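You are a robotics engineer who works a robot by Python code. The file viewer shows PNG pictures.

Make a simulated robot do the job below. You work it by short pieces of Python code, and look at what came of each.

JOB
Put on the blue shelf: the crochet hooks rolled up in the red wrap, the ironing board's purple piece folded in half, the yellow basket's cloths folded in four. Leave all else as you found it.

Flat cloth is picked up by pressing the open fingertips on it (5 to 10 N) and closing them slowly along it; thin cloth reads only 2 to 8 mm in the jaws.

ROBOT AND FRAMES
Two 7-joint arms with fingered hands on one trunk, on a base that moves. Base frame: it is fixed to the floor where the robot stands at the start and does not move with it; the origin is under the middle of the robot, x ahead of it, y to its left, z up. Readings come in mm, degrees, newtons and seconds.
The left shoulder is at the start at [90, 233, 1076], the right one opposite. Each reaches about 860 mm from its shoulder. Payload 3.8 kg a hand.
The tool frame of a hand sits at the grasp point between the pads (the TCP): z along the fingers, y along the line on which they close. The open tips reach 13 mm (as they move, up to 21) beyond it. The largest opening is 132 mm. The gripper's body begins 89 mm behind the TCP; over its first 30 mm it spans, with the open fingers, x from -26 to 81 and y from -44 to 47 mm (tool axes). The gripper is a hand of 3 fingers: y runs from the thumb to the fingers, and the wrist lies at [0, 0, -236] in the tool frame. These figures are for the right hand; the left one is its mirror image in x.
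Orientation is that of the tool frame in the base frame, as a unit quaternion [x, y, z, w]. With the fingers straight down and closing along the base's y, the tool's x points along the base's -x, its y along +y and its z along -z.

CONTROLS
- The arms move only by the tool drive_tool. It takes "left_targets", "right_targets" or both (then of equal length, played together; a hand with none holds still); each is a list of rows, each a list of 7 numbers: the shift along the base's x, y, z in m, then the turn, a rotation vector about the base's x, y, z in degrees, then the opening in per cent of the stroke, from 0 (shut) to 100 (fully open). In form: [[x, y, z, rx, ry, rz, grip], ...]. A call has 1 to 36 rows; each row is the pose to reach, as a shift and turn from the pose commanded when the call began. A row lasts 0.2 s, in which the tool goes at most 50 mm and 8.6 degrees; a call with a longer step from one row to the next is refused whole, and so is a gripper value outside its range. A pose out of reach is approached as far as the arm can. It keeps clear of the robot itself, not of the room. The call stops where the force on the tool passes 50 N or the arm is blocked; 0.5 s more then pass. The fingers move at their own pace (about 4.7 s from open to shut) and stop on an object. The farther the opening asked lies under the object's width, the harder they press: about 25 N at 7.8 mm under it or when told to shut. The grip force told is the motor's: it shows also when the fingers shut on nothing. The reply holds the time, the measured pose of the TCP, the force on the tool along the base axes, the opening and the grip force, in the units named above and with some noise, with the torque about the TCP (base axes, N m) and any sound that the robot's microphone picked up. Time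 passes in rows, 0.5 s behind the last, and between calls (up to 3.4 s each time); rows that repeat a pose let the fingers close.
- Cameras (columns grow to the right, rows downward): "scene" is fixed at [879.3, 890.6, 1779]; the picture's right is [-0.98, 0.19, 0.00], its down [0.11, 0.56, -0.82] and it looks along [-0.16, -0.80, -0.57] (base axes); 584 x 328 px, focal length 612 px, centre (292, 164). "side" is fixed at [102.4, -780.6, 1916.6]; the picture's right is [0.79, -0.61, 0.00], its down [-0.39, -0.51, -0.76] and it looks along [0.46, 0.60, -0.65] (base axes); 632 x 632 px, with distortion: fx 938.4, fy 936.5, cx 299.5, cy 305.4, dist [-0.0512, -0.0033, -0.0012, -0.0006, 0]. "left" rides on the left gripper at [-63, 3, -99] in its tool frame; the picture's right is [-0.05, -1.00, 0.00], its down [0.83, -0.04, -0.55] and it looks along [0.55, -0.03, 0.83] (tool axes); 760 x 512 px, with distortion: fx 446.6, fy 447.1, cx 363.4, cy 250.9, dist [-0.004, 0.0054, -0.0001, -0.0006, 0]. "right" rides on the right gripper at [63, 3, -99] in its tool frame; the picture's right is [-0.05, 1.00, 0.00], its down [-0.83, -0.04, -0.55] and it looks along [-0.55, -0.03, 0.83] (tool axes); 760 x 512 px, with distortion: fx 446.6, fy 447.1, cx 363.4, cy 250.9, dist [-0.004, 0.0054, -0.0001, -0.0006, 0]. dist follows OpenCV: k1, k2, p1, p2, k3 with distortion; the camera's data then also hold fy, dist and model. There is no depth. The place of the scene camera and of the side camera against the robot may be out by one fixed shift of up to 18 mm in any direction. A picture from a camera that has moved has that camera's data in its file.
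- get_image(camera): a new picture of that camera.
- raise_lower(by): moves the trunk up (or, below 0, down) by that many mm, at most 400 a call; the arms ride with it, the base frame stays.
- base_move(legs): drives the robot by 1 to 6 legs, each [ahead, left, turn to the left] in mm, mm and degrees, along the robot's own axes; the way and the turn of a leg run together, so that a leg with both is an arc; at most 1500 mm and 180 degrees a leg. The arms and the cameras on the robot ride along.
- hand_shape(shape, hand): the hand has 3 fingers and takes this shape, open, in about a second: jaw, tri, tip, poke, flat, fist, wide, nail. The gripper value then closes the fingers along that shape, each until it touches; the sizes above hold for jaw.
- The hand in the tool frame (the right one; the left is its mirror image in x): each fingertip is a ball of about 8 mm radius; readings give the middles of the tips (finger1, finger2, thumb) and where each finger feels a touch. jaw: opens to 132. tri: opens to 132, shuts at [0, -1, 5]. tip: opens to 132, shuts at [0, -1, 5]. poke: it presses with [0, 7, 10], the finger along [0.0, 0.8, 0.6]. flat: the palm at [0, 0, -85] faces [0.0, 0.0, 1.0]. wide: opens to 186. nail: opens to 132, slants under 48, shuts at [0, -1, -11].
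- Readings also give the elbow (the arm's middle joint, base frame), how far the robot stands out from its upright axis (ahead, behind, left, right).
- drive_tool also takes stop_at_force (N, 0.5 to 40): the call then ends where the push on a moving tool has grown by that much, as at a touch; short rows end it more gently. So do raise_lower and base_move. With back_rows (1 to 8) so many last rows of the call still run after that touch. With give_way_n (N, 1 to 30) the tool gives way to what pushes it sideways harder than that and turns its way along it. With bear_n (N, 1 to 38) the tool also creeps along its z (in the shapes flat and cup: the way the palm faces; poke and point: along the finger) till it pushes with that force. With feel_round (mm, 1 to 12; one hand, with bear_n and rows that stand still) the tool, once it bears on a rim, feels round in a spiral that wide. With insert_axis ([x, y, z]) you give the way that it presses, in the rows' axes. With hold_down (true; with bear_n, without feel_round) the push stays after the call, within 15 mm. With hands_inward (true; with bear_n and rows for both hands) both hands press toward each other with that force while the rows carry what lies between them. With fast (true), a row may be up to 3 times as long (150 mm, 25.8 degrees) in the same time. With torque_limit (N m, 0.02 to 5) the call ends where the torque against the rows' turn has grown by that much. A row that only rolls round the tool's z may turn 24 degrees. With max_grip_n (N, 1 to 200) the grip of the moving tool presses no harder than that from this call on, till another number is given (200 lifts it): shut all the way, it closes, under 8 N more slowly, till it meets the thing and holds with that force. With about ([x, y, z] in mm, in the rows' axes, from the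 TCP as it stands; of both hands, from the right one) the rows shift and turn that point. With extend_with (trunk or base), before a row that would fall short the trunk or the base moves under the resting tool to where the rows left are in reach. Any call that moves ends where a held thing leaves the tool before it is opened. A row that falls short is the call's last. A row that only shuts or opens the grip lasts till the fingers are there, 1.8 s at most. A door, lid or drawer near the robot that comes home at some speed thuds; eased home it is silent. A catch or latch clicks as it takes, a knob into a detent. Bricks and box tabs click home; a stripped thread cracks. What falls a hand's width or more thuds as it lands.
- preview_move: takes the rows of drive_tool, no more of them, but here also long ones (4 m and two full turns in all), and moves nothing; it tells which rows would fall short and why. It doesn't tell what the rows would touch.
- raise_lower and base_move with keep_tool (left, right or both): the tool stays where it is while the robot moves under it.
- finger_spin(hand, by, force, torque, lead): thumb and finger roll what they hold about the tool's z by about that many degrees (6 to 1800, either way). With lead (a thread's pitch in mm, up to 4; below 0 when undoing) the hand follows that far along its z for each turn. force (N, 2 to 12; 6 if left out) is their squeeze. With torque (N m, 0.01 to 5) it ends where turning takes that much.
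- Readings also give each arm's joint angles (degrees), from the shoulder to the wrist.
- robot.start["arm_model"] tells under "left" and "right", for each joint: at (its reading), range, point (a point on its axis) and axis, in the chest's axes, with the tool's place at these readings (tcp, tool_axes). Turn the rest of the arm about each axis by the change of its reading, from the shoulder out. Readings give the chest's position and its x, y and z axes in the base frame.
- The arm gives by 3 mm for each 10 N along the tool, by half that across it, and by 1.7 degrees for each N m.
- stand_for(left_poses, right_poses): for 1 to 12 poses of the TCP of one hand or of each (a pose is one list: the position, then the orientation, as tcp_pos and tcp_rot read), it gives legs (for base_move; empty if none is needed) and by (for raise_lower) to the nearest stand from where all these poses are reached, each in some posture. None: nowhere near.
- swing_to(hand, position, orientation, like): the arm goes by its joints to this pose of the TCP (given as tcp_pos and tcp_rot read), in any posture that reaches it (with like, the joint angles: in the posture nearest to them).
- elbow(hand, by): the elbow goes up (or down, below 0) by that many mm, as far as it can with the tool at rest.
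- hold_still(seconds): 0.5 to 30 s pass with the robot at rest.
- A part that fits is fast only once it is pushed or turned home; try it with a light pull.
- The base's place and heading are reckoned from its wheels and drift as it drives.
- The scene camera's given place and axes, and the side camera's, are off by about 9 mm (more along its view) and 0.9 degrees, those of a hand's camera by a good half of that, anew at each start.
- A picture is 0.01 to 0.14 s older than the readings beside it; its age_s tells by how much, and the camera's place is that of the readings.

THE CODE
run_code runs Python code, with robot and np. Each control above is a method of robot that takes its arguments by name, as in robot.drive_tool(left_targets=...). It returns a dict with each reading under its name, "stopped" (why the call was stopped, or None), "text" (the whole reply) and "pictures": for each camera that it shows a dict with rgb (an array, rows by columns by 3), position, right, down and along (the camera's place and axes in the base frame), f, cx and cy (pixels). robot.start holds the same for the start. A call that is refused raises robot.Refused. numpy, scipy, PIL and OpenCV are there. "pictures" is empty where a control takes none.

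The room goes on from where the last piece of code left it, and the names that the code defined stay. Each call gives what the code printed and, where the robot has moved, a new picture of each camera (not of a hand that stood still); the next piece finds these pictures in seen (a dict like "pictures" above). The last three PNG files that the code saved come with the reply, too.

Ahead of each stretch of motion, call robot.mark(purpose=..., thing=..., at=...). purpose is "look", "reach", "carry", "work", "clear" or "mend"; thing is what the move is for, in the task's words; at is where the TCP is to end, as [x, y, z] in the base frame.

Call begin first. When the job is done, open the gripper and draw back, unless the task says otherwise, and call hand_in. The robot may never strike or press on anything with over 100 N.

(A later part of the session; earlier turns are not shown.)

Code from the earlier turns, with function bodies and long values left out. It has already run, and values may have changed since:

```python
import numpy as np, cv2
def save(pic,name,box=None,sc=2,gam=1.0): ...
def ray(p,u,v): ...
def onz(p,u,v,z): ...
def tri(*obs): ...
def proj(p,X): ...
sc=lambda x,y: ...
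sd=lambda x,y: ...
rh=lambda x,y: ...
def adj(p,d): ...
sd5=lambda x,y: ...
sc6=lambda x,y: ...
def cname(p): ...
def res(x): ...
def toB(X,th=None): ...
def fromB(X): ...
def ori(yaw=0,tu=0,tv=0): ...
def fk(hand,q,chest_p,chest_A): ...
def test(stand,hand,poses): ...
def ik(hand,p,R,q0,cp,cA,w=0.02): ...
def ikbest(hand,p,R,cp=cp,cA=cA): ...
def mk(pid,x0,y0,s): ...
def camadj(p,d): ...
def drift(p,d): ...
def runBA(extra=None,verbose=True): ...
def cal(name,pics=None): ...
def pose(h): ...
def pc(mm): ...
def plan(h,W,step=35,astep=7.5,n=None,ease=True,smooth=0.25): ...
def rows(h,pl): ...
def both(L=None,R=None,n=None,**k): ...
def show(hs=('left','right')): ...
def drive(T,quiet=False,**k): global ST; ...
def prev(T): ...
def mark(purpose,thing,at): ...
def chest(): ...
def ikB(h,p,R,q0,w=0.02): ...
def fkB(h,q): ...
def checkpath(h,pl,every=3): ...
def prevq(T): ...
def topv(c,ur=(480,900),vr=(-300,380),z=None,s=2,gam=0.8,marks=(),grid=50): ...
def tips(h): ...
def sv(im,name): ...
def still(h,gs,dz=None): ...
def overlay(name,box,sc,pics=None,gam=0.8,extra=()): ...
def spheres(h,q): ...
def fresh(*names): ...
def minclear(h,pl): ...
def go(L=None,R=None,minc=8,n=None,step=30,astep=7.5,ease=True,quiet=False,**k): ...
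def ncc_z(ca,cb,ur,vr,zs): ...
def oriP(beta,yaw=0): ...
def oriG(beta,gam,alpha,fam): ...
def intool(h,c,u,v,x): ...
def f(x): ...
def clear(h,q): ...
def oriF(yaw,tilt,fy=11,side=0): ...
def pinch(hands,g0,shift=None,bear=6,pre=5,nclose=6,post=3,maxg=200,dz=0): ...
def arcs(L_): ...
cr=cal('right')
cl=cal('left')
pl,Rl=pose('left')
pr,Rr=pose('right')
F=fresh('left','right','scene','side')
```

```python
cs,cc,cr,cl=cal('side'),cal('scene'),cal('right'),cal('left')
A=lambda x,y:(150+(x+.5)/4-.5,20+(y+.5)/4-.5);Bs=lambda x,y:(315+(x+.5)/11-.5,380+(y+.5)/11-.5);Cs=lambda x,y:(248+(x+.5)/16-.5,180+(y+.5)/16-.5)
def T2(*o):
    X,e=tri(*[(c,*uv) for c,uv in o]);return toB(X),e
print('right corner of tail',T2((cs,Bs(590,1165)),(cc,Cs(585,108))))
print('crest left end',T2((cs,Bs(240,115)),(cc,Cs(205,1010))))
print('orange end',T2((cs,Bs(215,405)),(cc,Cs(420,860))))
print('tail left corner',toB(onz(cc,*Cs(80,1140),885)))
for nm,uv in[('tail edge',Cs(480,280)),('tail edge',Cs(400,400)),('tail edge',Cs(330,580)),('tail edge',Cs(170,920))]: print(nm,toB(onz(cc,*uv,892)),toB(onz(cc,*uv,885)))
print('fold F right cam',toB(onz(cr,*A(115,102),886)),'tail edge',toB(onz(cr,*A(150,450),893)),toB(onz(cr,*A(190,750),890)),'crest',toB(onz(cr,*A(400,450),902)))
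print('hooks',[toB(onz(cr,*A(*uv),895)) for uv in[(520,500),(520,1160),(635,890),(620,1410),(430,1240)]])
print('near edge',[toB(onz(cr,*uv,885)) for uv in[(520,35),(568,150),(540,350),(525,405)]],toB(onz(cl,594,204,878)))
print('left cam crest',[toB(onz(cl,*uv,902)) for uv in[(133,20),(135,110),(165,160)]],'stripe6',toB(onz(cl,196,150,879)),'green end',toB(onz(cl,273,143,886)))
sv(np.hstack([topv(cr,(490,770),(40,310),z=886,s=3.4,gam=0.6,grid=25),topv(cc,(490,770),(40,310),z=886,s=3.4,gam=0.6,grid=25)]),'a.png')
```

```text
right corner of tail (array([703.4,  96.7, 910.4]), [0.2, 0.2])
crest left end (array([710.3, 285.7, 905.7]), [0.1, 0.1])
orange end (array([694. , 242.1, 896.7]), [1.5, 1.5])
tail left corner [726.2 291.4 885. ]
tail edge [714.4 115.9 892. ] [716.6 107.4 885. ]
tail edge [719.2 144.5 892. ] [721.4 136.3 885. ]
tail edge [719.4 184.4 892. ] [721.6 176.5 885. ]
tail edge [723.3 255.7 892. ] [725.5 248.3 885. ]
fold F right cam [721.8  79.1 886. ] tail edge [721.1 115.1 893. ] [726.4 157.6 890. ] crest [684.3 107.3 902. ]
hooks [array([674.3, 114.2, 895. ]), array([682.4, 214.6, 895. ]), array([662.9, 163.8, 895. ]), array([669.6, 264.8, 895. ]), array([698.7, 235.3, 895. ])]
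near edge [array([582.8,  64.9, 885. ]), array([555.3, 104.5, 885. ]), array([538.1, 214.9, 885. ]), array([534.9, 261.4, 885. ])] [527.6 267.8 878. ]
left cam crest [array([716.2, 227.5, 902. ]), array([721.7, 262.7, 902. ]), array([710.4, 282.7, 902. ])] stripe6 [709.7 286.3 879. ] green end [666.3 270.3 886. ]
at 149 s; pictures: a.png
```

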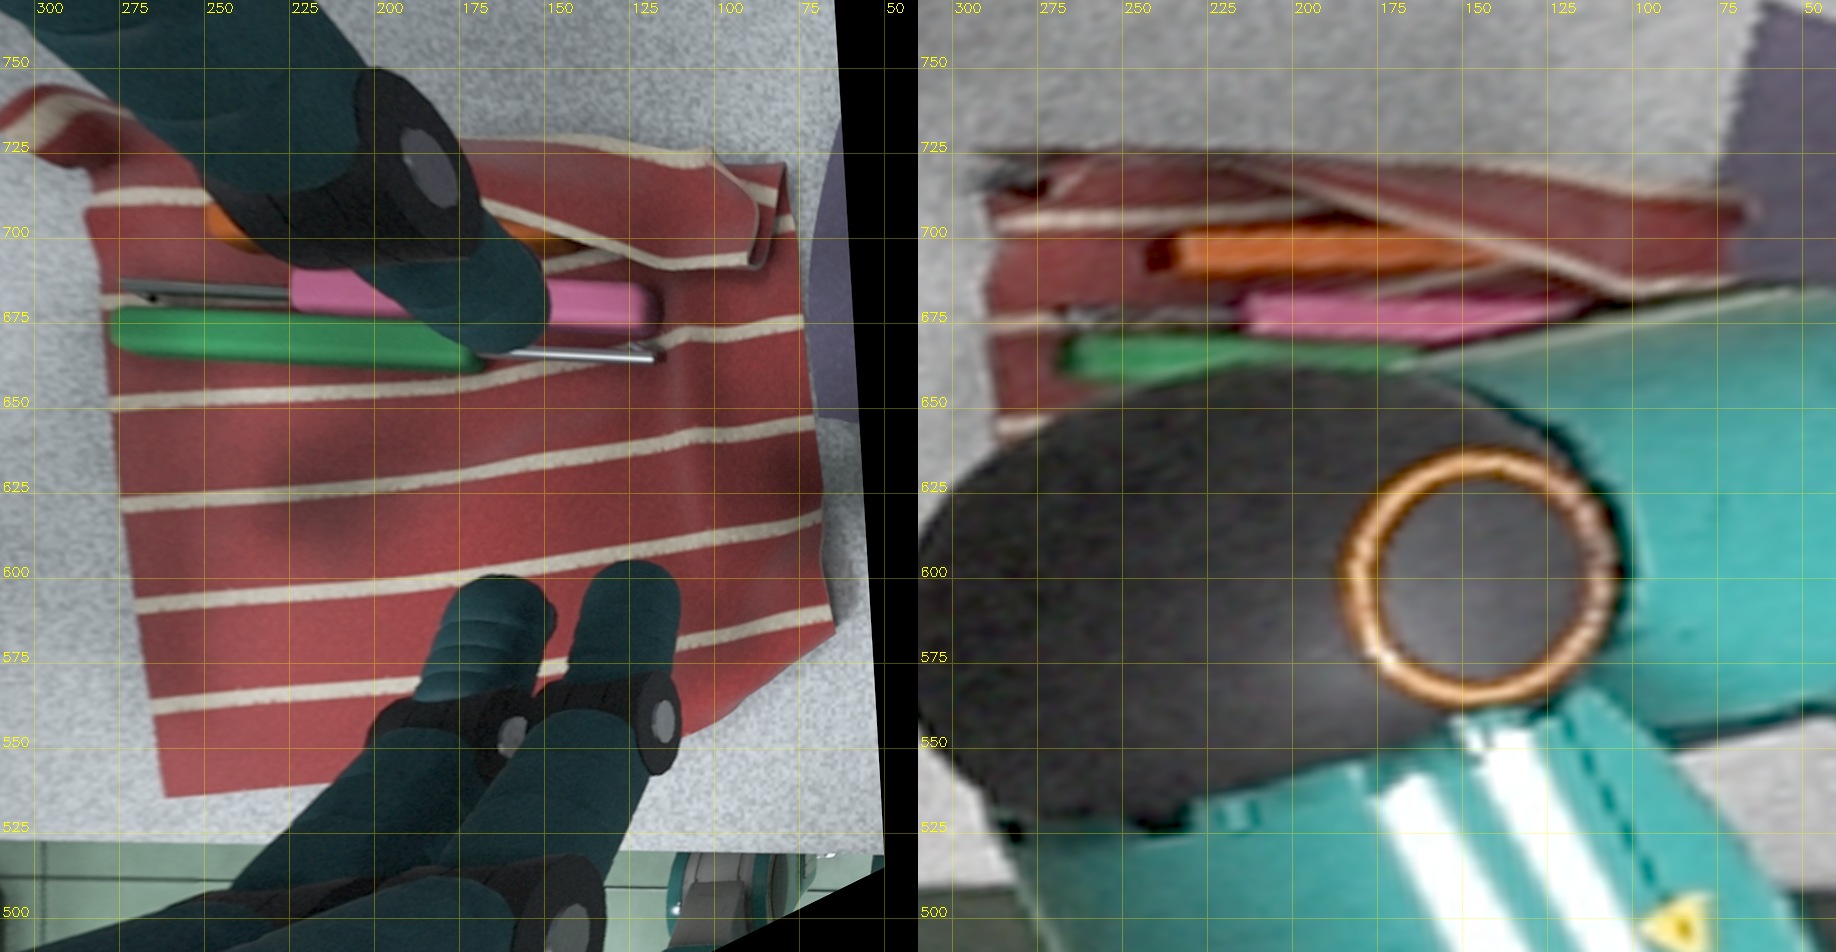

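```python
mark("mend","red wrap",(678,259,890))
go(L=[((670,257,945),oriF(3,4,fy=3),pc(82)),((693,259,920),oriF(3,1,fy=3),None),((693,259,896),None,None,8)],R=[((660,104,955),oriF(187,4,fy=7),pc(50)),((683,108,935),oriF(187,-1,fy=7),None),((683,108,922),None,None,8)],step=15,n=12)
F=fresh('left','right')
sv(np.hstack([topv(cal('left',F),(620,780),(200,320),z=879,s=5,marks=tips('left'),gam=0.6,grid=25),topv(cal('right',F),(620,780),(50,210),z=895,s=5,marks=tips('right'),gam=0.6,grid=25)]),'a.png')
```

```text
left clear (27, 'palm', 'bshelf', 7) ikerr 0.0
right clear (75, 'hand', 'blue', 6) ikerr 0.0
t 151.9 stopped: None
left B [693.  258.  896.6] z [0.02, 0.0, -1.0] y [1.0, 0.05, 0.02] F [-0.5  0.1  0.3] gap 80.8 grip 0.1 
   q [82.5, 50.0, -68.7, 102.1, -97.8, 87.7, -107.2] elbow [ 556.1  527.1 1145.9] tips [[-12.8, 48.3, 6.3], [12.5, 48.3, 6.2], [-0.3, -50.2, 3.6]]
right B [683.5 107.7 922.2] z [-0.01, -0.0, -1.0] y [-0.99, -0.11, 0.01] F [-0.1  0.2  0.4] gap 48.1 grip 0.1 
   q [87.1, 34.4, -65.4, 93.2, -97.3, 94.9, 67.8] elbow [ 577.6 -168.9 1139.1] tips [[12.3, 34.0, 5.4], [-11.6, 32.9, 5.9], [-0.2, -33.7, 4.8]]
  > left joints allow a turn about the tool's z of: [60.0, -290.0]
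  > right joints allow a turn about the tool's z of: [110.0, -240.0]
at 152 s; pictures: scene, right, left, side, a.png
```

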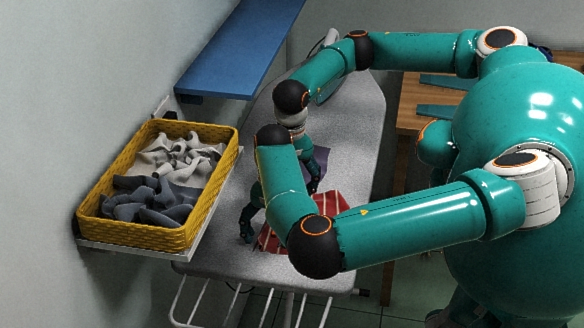

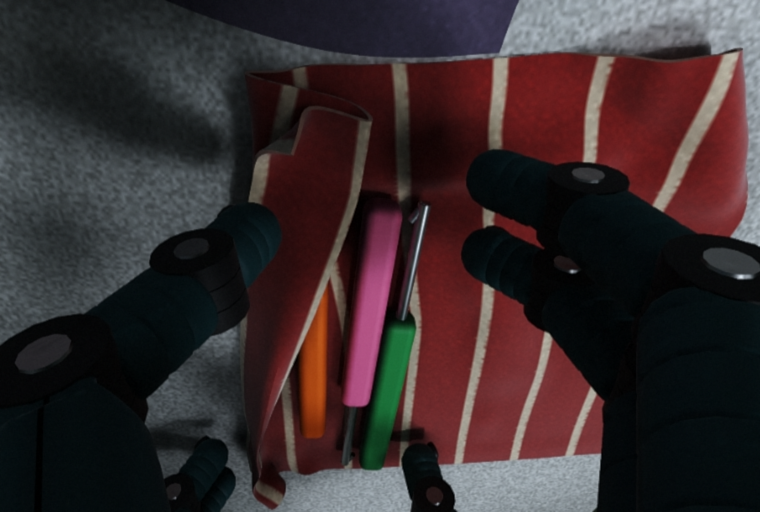

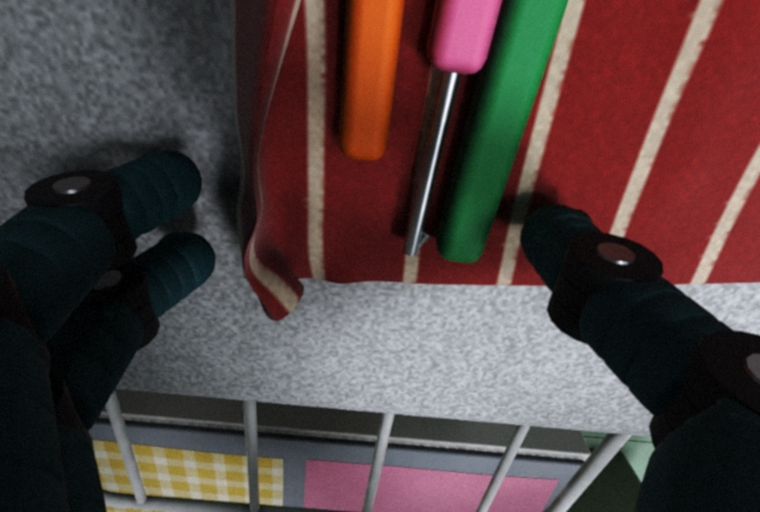

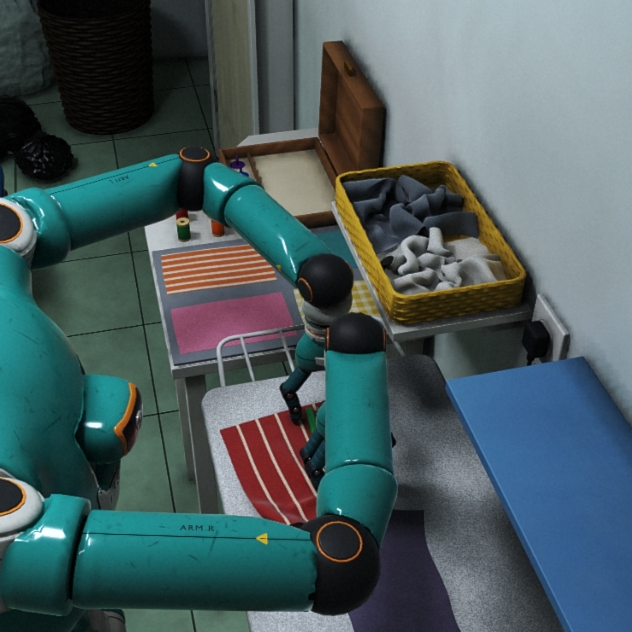

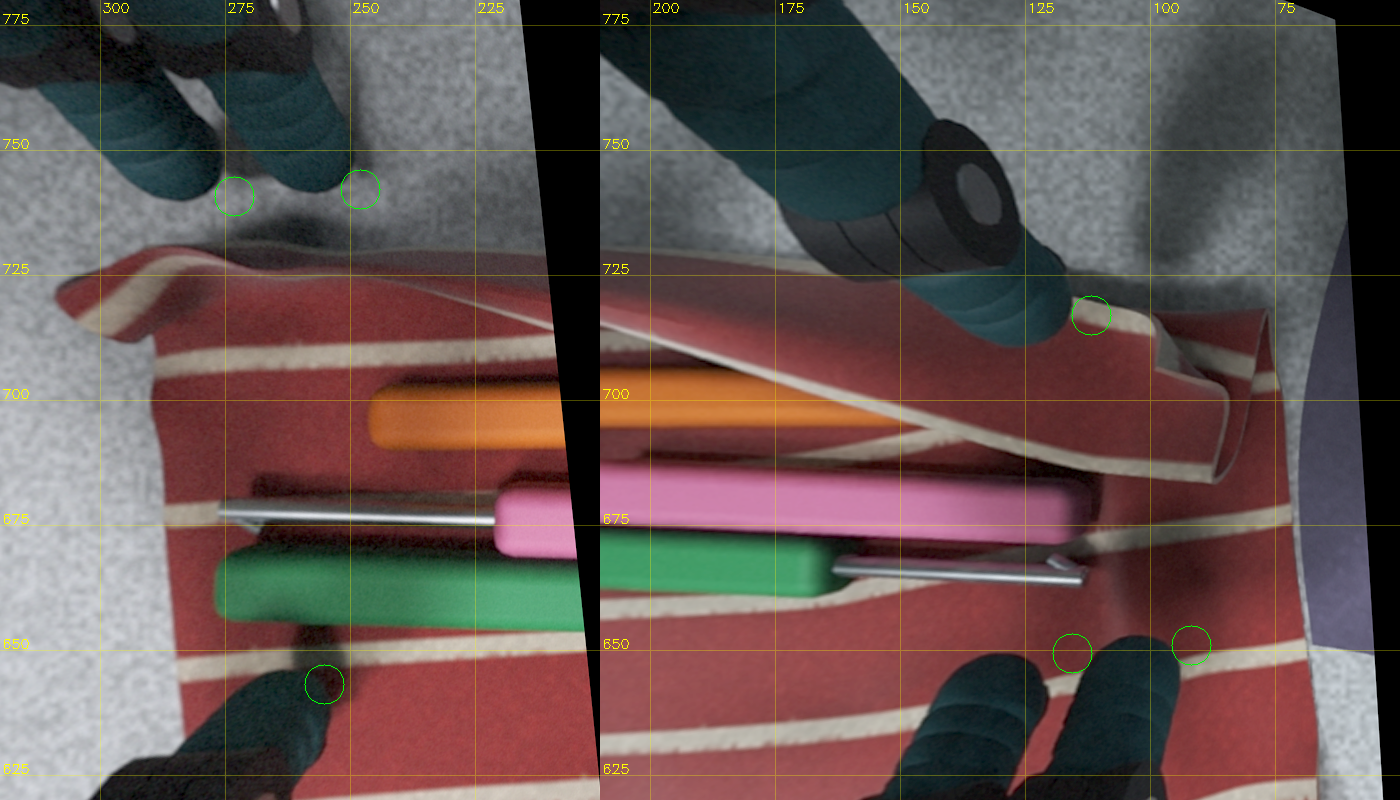

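```python
go(L=[((678,258,896),None,pc(50),2.5)],R=[((679,110,915),None,None,2.5)],ease=False)
F=fresh('left','right')
save(F['left'],'a.png',(150,0,600,340),2.5,0.6)
```

```text
left clear (40, 'fore', 'basket', 0) ikerr 0.0
right clear (77, 'hand', 'blue', 0) ikerr 0.0
t 153.8 stopped: None
left B [678.1 259.  895.9] z [0.02, -0.0, -1.0] y [1.0, 0.05, 0.02] F [-0.3  0.3  0.3] gap 41.7 grip 0.1 
   q [81.9, 51.1, -68.7, 105.8, -98.1, 87.7, -104.8] elbow [ 552.1  533.  1145. ] tips [[-12.1, 29.4, 4.1], [11.9, 29.1, 3.6], [-0.3, -25.0, 1.1]]
right B [677.8 110.  914.6] z [-0.01, -0.0, -1.0] y [-0.99, -0.11, 0.01] F [-0.3  0.1  0.2] gap 48.1 grip 0.1 
   q [86.5, 34.1, -65.9, 94.0, -97.9, 94.4, 68.8] elbow [ 576.3 -168.6 1135.1] tips [[12.3, 34.0, 5.4], [-11.6, 32.9, 5.9], [-0.2, -33.7, 4.8]]
  > left joints allow a turn about the tool's z of: [60.0, -280.0]
  > right joints allow a turn about the tool's z of: [110.0, -240.0]
at 154 s; pictures: scene, right, left, side, a.png
```

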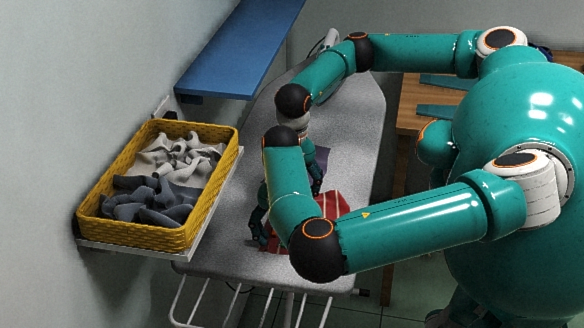

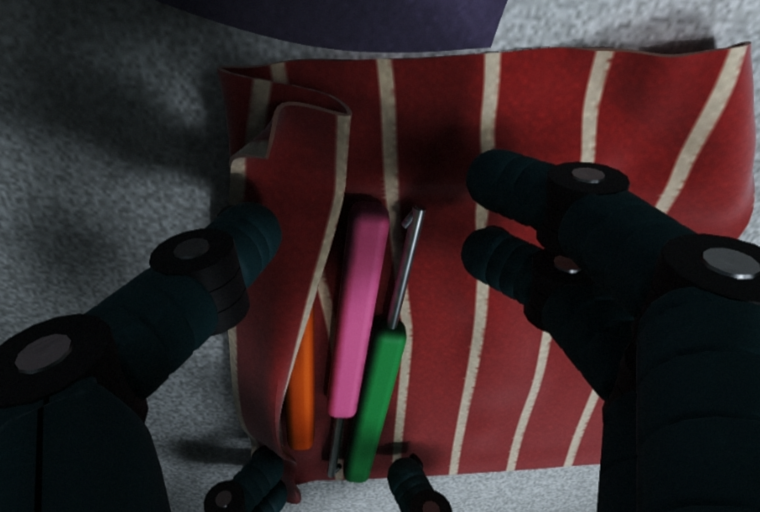

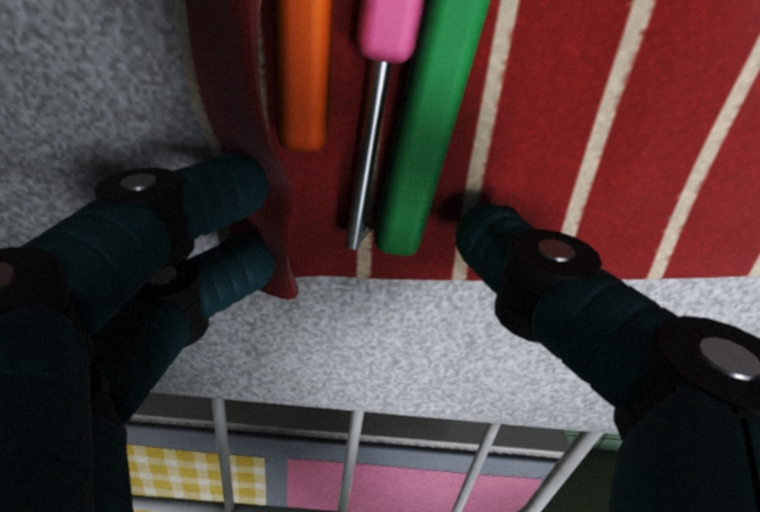

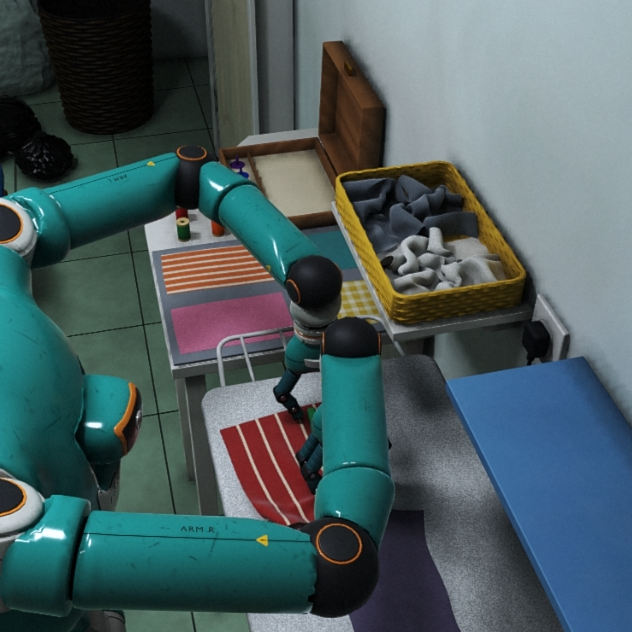

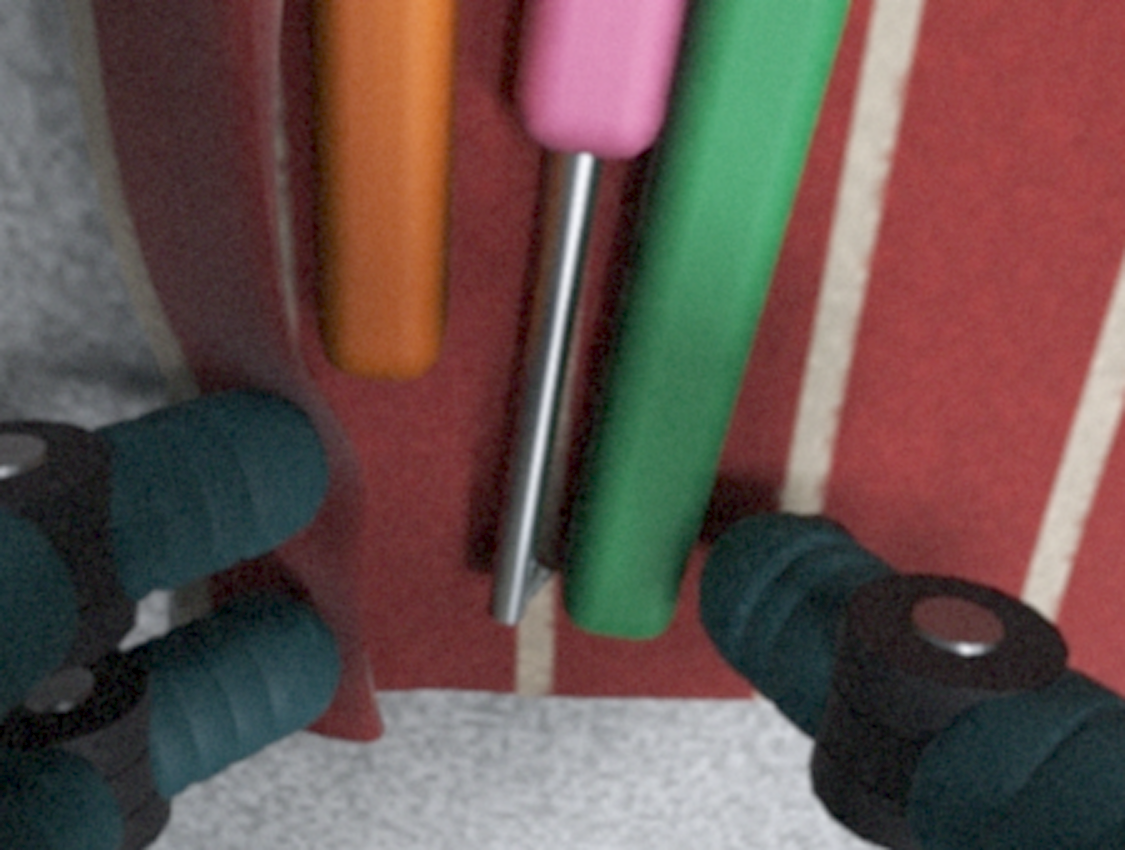

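```python
go(L=[((678,259,891),None,None,4)],R=[((678,110,900),None,None,4)],ease=False,quiet=True,stop_at_force=4)
show()
def spread(spec,bear=5,pre=4,n=14,post=2):
    T={}
    for h,(g0,g1,sh) in spec.items():
        rw=[[0,0,0,0,0,0,pc(g0)]]*pre
        for i in range(1,n+1):
            a=i/n;rw.append([float(x) for x in fromB(np.array(sh)*a)/1000]+[0,0,0,pc(g0+(g1-g0)*a)])
        rw+=[rw[-1]]*post;T[h+'_targets']=rw
    return drive(T,bear_n=bear)
spread({'left':(50,100,(25,1.3,0)),'right':(50,108,(29,3.5,0))},bear=5)
```

```text
t 155.2 stopped: None
left B [677.8 258.7 891.1] z [0.02, 0.0, -1.0] y [1.0, 0.05, 0.02] F [-0.4  0.5  1.7] gap 50.2 grip 0.1 
   q [81.5, 50.9, -69.0, 105.7, -98.6, 87.3, -104.7] elbow [ 552.7  531.8 1143. ] tips [[-12.2, 33.6, 4.6], [11.9, 33.0, 4.7], [-0.9, -33.4, 3.2]]
right B [678.5 110.7 900.3] z [-0.01, -0.0, -1.0] y [-0.99, -0.11, 0.01] F [-0.3  0.4  0.4] gap 48.2 grip 0.2 
   q [85.4, 33.7, -66.8, 93.5, -99.2, 93.1, 68.4] elbow [ 575.9 -167.7 1127. ] tips [[12.3, 34.0, 5.4], [-11.6, 32.9, 5.9], [-0.2, -33.7, 4.8]]
  > left joints allow a turn about the tool's z of: [60.0, -280.0]
  > right joints allow a turn about the tool's z of: [110.0, -240.0]
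t 159.7 stopped: None
left B [701.9 259.7 889.7] z [0.02, -0.0, -1.0] y [1.0, 0.05, 0.02] F [-0.8  0.5  5.1] gap 101.2 grip 0.1 
   q [82.2, 49.1, -69.0, 99.2, -97.9, 87.1, -109.4] elbow [ 557.7  523.4 1142.2] tips [[-12.2, 56.7, 5.4], [12.9, 57.9, 5.2], [0.2, -61.5, 3.8]]
right B [706.7 114.  896.4] z [-0.0, -0.0, -1.0] y [-0.99, -0.11, 0.0] F [-1.1 -0.2  5.3] gap 110.4 grip 4.9 
   q [86.3, 31.5, -67.2, 86.0, -99.9, 92.0, 63.4] elbow [ 579.  -154.4 1128. ] tips [[12.2, 61.7, 5.1], [-11.8, 62.7, 4.3], [0.0, -66.3, 3.9]]
  > left_mean force: [0.27, 0.8, 4.38]
  > right_mean force: [-1.49, 0.68, 4.47]
  > left joints allow a turn about the tool's z of: [60.0, -290.0]
  > right joints allow a turn about the tool's z of: [110.0, -230.0]
at 160 s; pictures: scene, right, left, side
```

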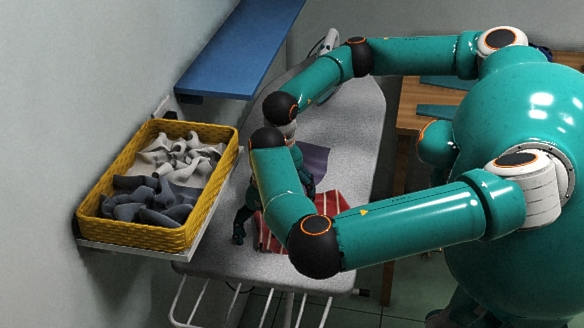

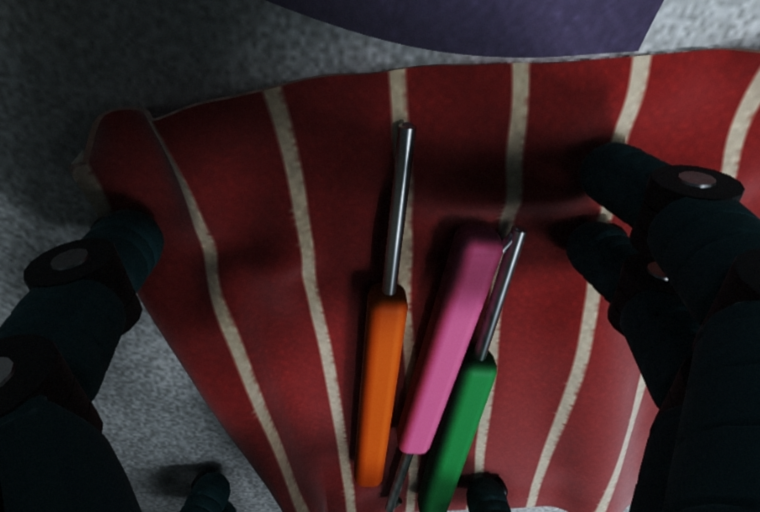

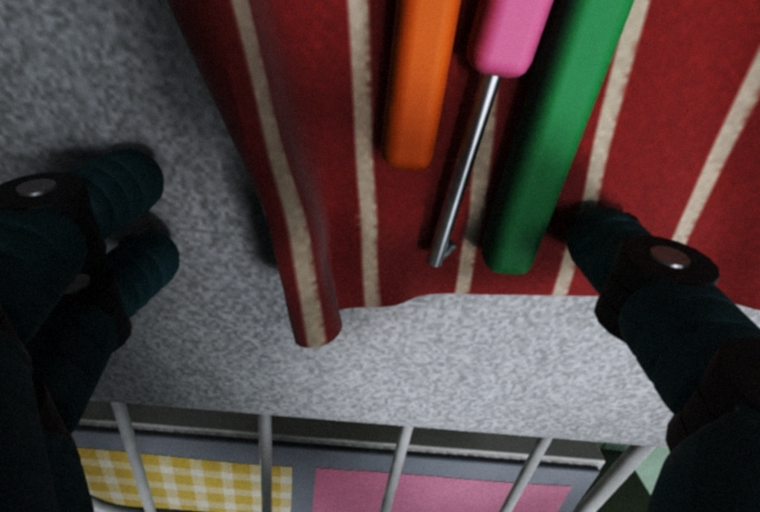

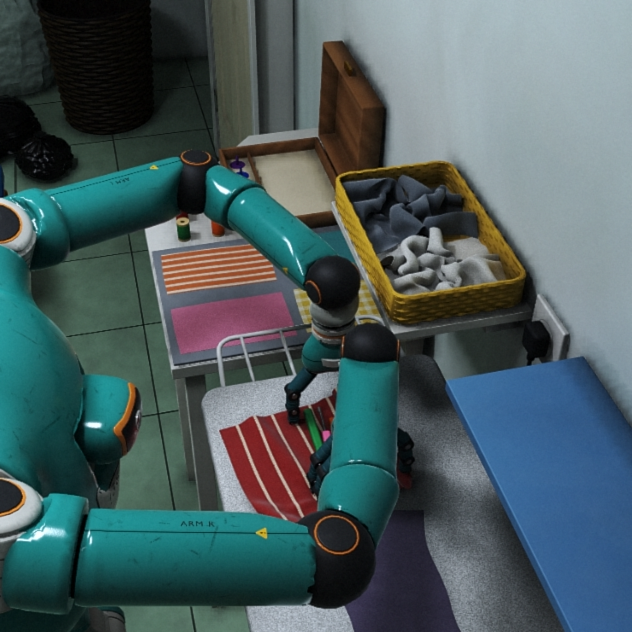

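```python
save(seen['left'],'a.png',(130,0,520,380),3,0.55)
save(seen['scene'],'b.png',(225,190,295,262),14,0.6)
sv(np.hstack([topv(cal('left'),(620,800),(190,320),z=879,s=5,marks=tips('left'),gam=0.6,grid=25),topv(cal('right'),(620,800),(50,300),z=886,s=5,marks=tips('right'),gam=0.6,grid=25)]),'c.png')
```

```text
at 160 s; pictures: a.png, b.png, c.png
```

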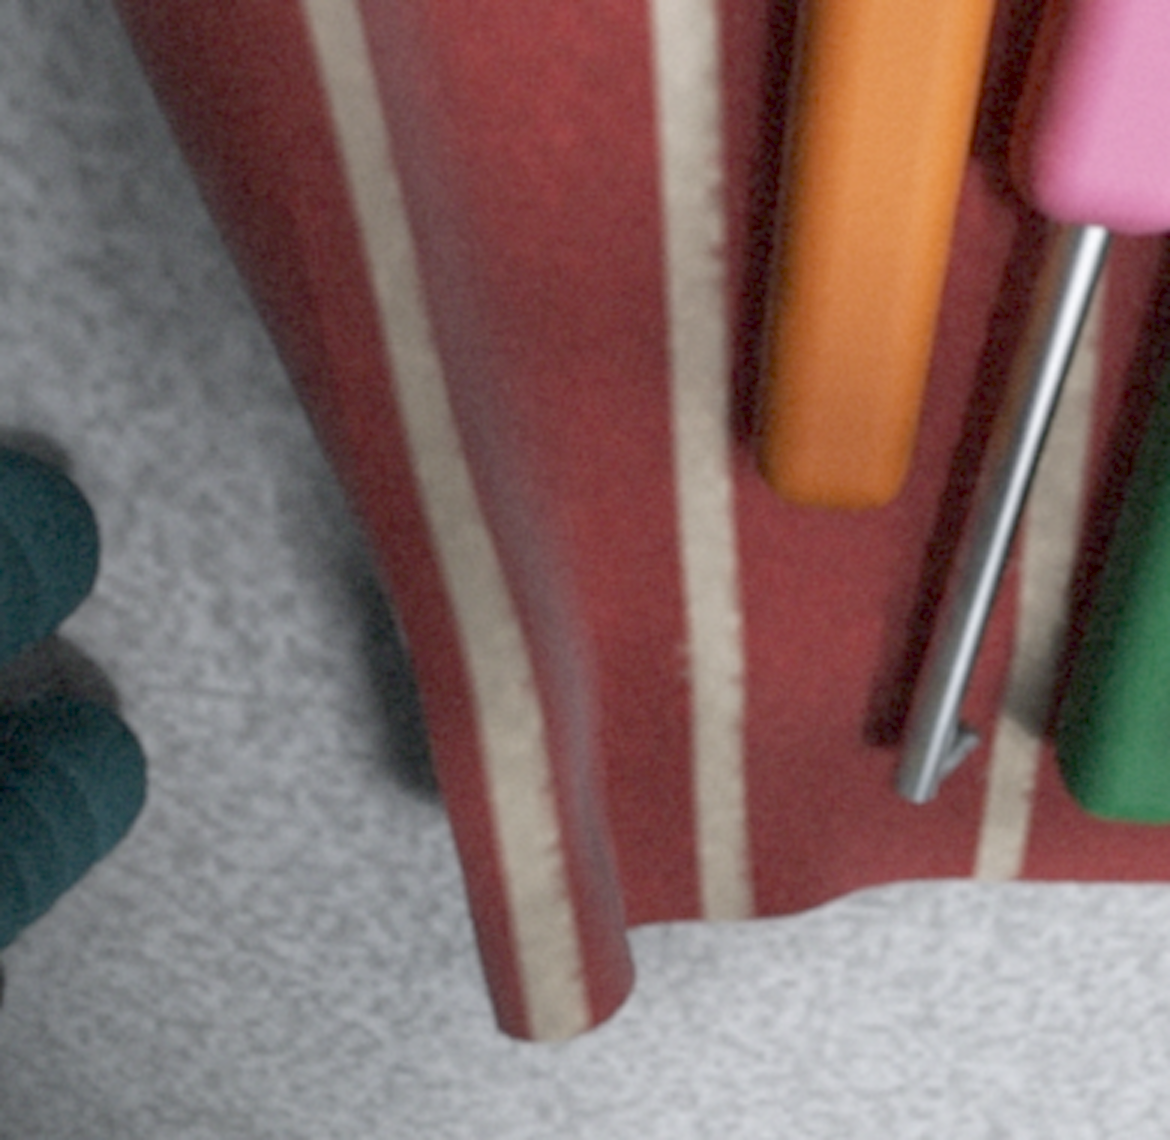

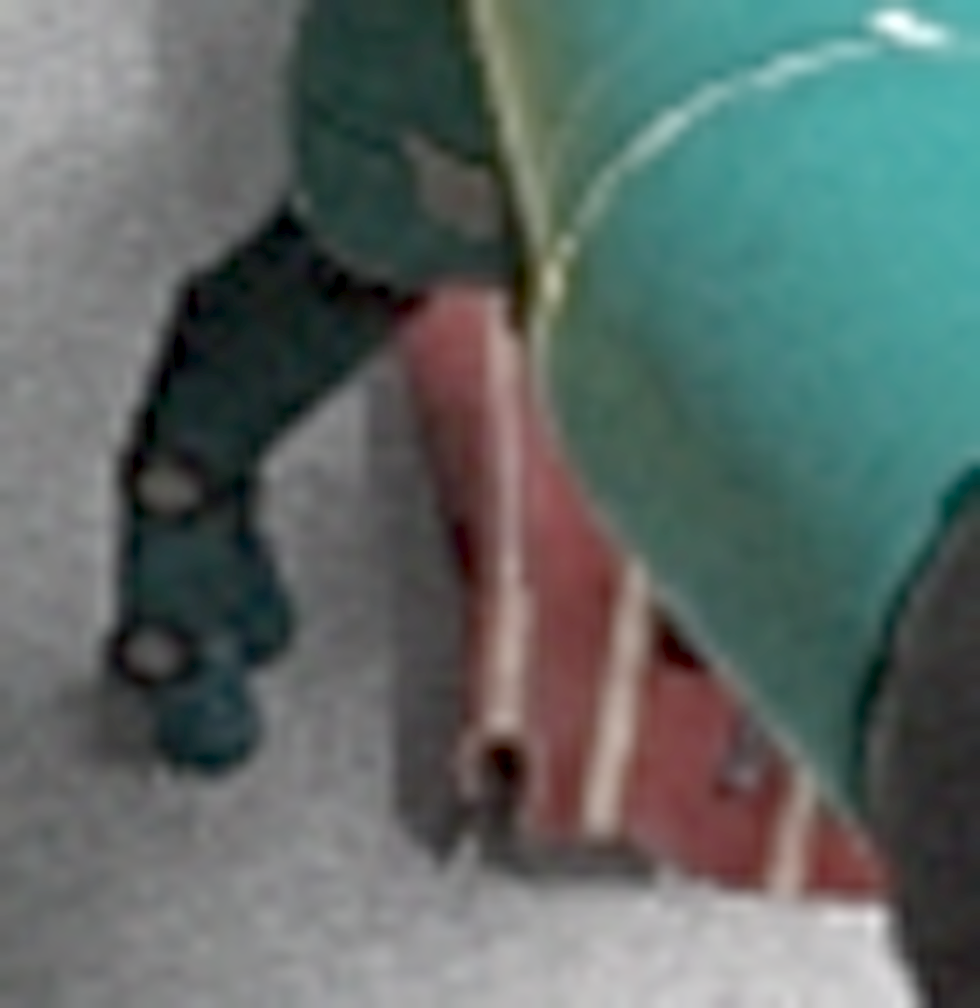

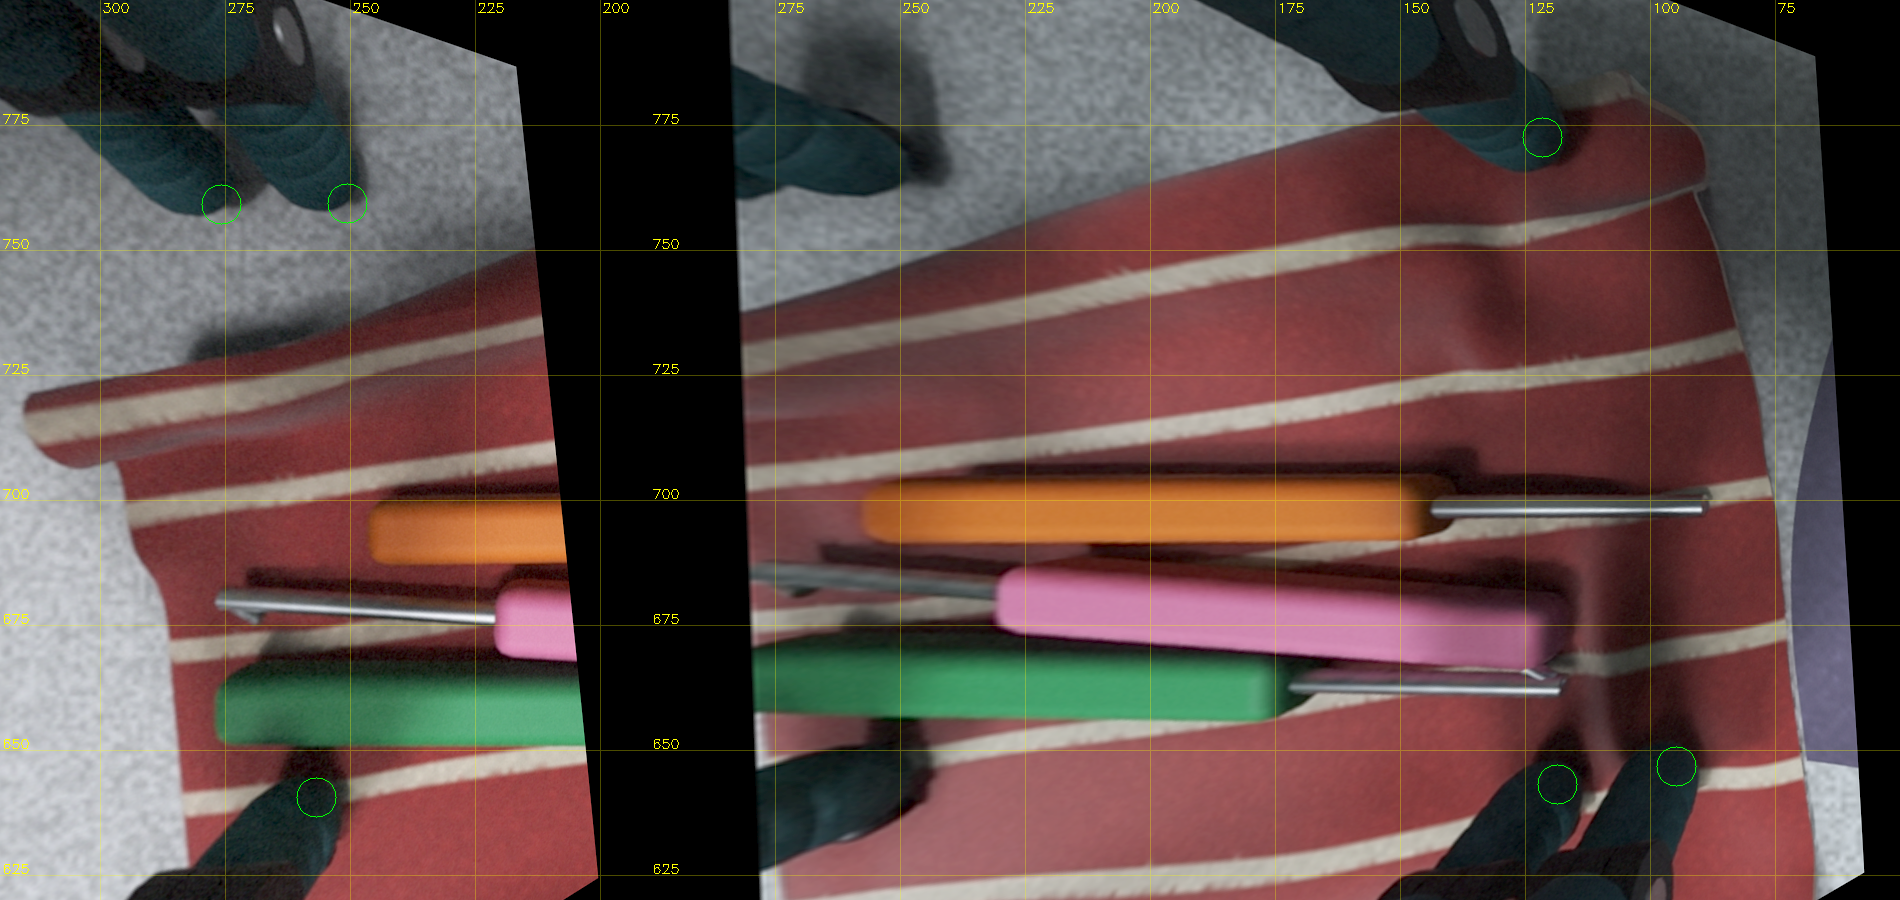

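```python
import inspect
show()
```

```text
t 159.7 stopped: None
left B [701.9 259.7 889.7] z [0.02, -0.0, -1.0] y [1.0, 0.05, 0.02] F [-0.8  0.5  5.1] gap 101.2 grip 0.1 
   q [82.2, 49.1, -69.0, 99.2, -97.9, 87.1, -109.4] elbow [ 557.7  523.4 1142.2] tips [[-12.2, 56.7, 5.4], [12.9, 57.9, 5.2], [0.2, -61.5, 3.8]]
right B [706.7 114.  896.4] z [-0.0, -0.0, -1.0] y [-0.99, -0.11, 0.0] F [-1.1 -0.2  5.3] gap 110.4 grip 4.9 
   q [86.3, 31.5, -67.2, 86.0, -99.9, 92.0, 63.4] elbow [ 579.  -154.4 1128. ] tips [[12.2, 61.7, 5.1], [-11.8, 62.7, 4.3], [0.0, -66.3, 3.9]]
  > left_mean force: [0.27, 0.8, 4.38]
  > right_mean force: [-1.49, 0.68, 4.47]
  > left joints allow a turn about the tool's z of: [60.0, -290.0]
  > right joints allow a turn about the tool's z of: [110.0, -230.0]
at 160 s; pictures: none, as the robot has not moved
```

```python
P=fresh('left','right','side','scene')
save(P['left'],'a.png',None,1.5,0.8)
save(P['right'],'b.png',None,1.5,0.8)
a=cv2.resize(P['side']['rgb'],None,fx=1.6,fy=1.6,interpolation=cv2.INTER_CUBIC)
b=cv2.resize(P['scene']['rgb'],None,fx=1.73,fy=1.73,interpolation=cv2.INTER_CUBIC)
w=min(a.shape[1],b.shape[1])
sv(np.vstack([a[:,:w],b[:,:w]]),'c.png')
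```

```text
at 160 s; pictures: a.png, b.png, c.png
```

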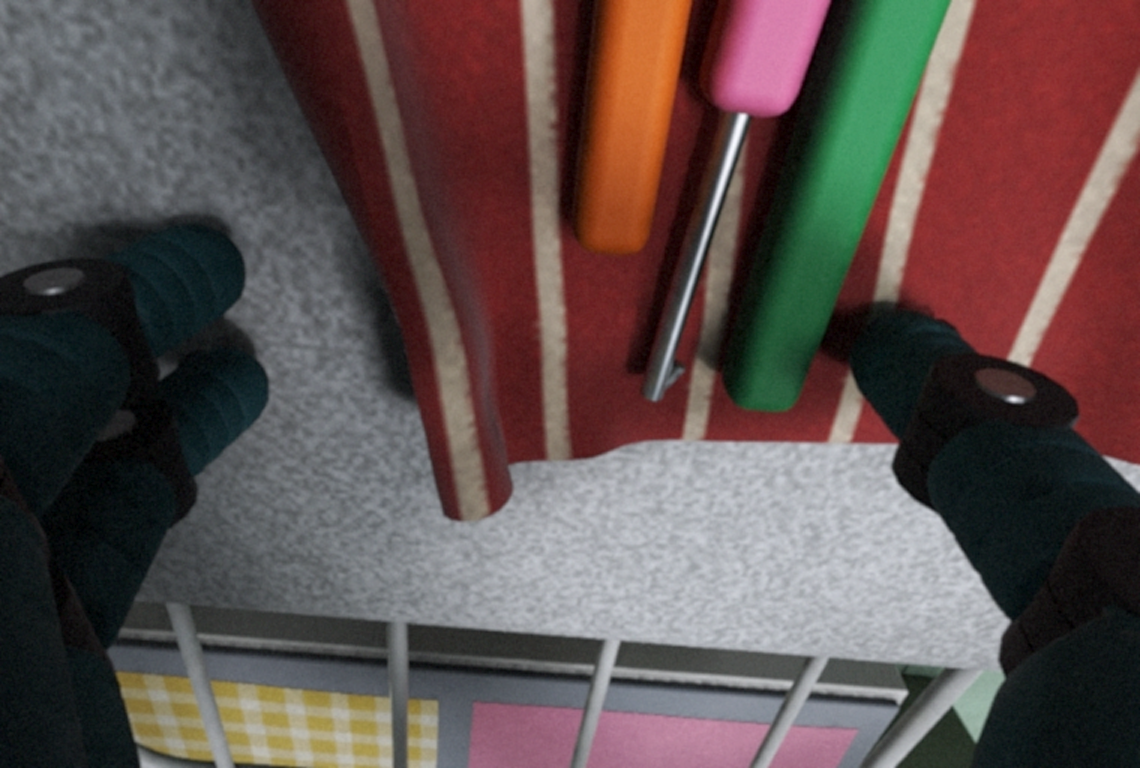

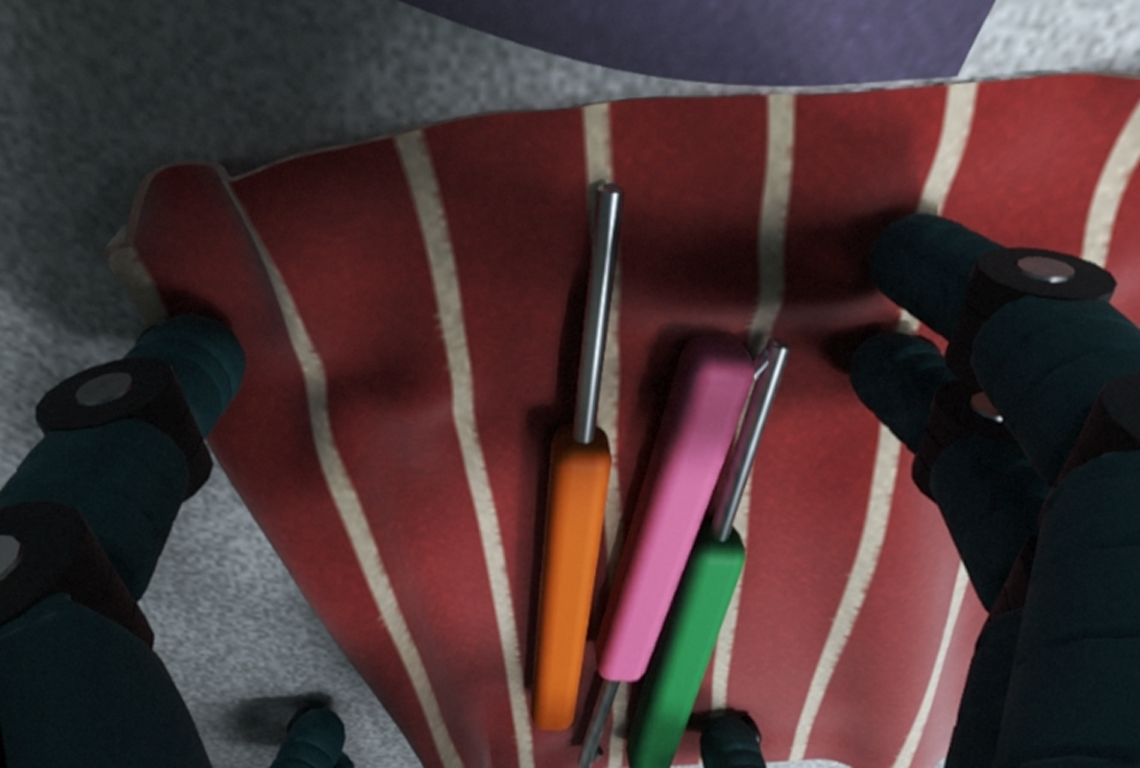

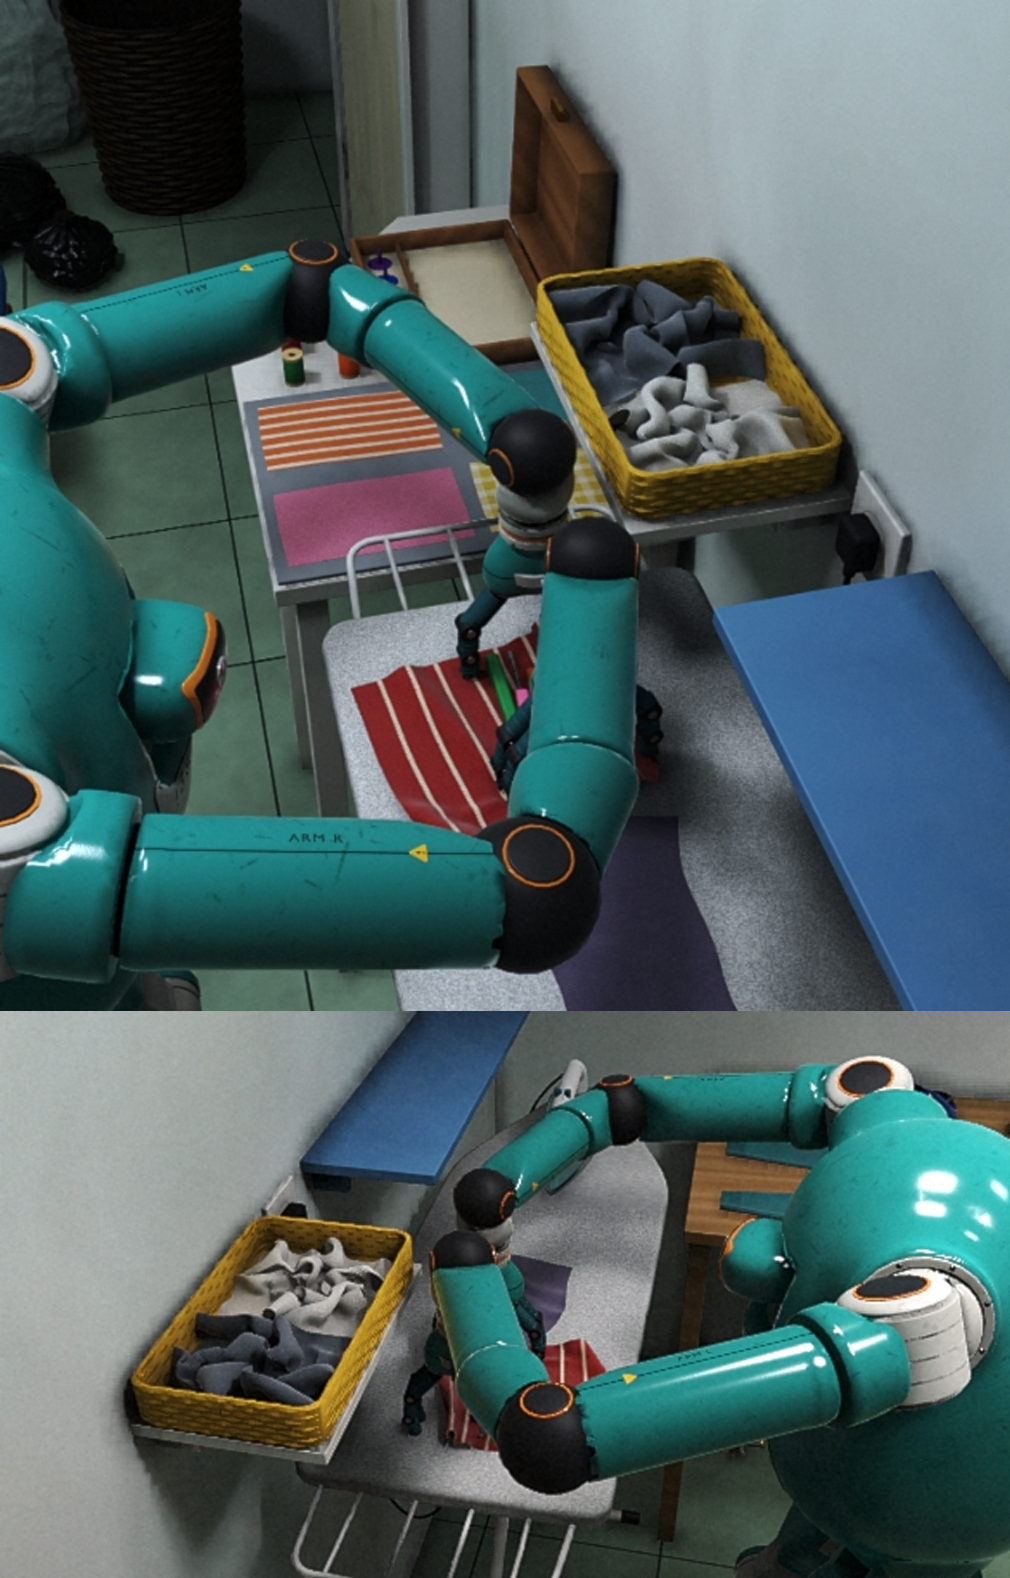

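```python
pl,Rl=pose('left');pr,Rr=pose('right')
mark('reach','crochet hooks',[678,194,925])
r=go(L=[(pl+[0,0,38],ori(3),pc(95),20),([680,194,930],ori(0),pc(64))],
     R=[(pr+[0,0,34],ori(187),pc(104),20),([640,46,938],ori(184),pc(72))],step=22)
P=fresh('left','right','side','scene')
save(P['left'],'a.png',None,1.5,0.8)
sv(np.hstack([topv(cal('side',P),ur=(480,820),vr=(20,340),s=2),topv(cal('right',P),ur=(480,820),vr=(20,340),s=2,z=886)]),'b.png')
sv(topv(cal('left',P),ur=(520,820),vr=(80,340),s=3,z=887),'c.png')
```

```text
left clear (15, 'palm', 'bshelf', 2) ikerr 0.0
right clear (57, 'fore', 'blue', 0) ikerr 0.0
t 160.7 stopped: stopped in row 3 (right hand): the held thing left the tool; the commanded pose is now the measured one
left B [702.7 259.6 921.1] z [0.01, 0.01, -1.0] y [1.0, 0.05, 0.01] F [-0.3  0.2  0.3] gap 94.4 grip 0.0 
   q [85.0, 49.9, -67.4, 99.2, -94.5, 90.4, -110.0] elbow [ 559.4  521.6 1157.9] tips [[-11.8, 54.7, 5.6], [12.3, 54.3, 5.0], [0.0, -57.0, 4.2]]
right B [705.1 111.5 927.3] z [-0.01, -0.01, -1.0] y [-0.99, -0.12, 0.01] F [-0.3  0.3 -0.1] gap 97.2 grip 0.1 
   q [88.8, 32.7, -65.4, 87.2, -97.0, 94.9, 63.5] elbow [ 580.1 -157.1 1144.8] tips [[11.9, 57.8, 4.8], [-12.6, 57.8, 5.0], [-0.7, -59.1, 3.9]]
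  > left joints allow a turn about the tool's z of: [60.0, -280.0]
  > right joints allow a turn about the tool's z of: [110.0, -230.0]
  > stopped in row 3 (right hand): the held thing left the tool; the commanded pose is now the measured one
at 161 s; pictures: scene, right, left, side, a.png, b.png, c.png
```

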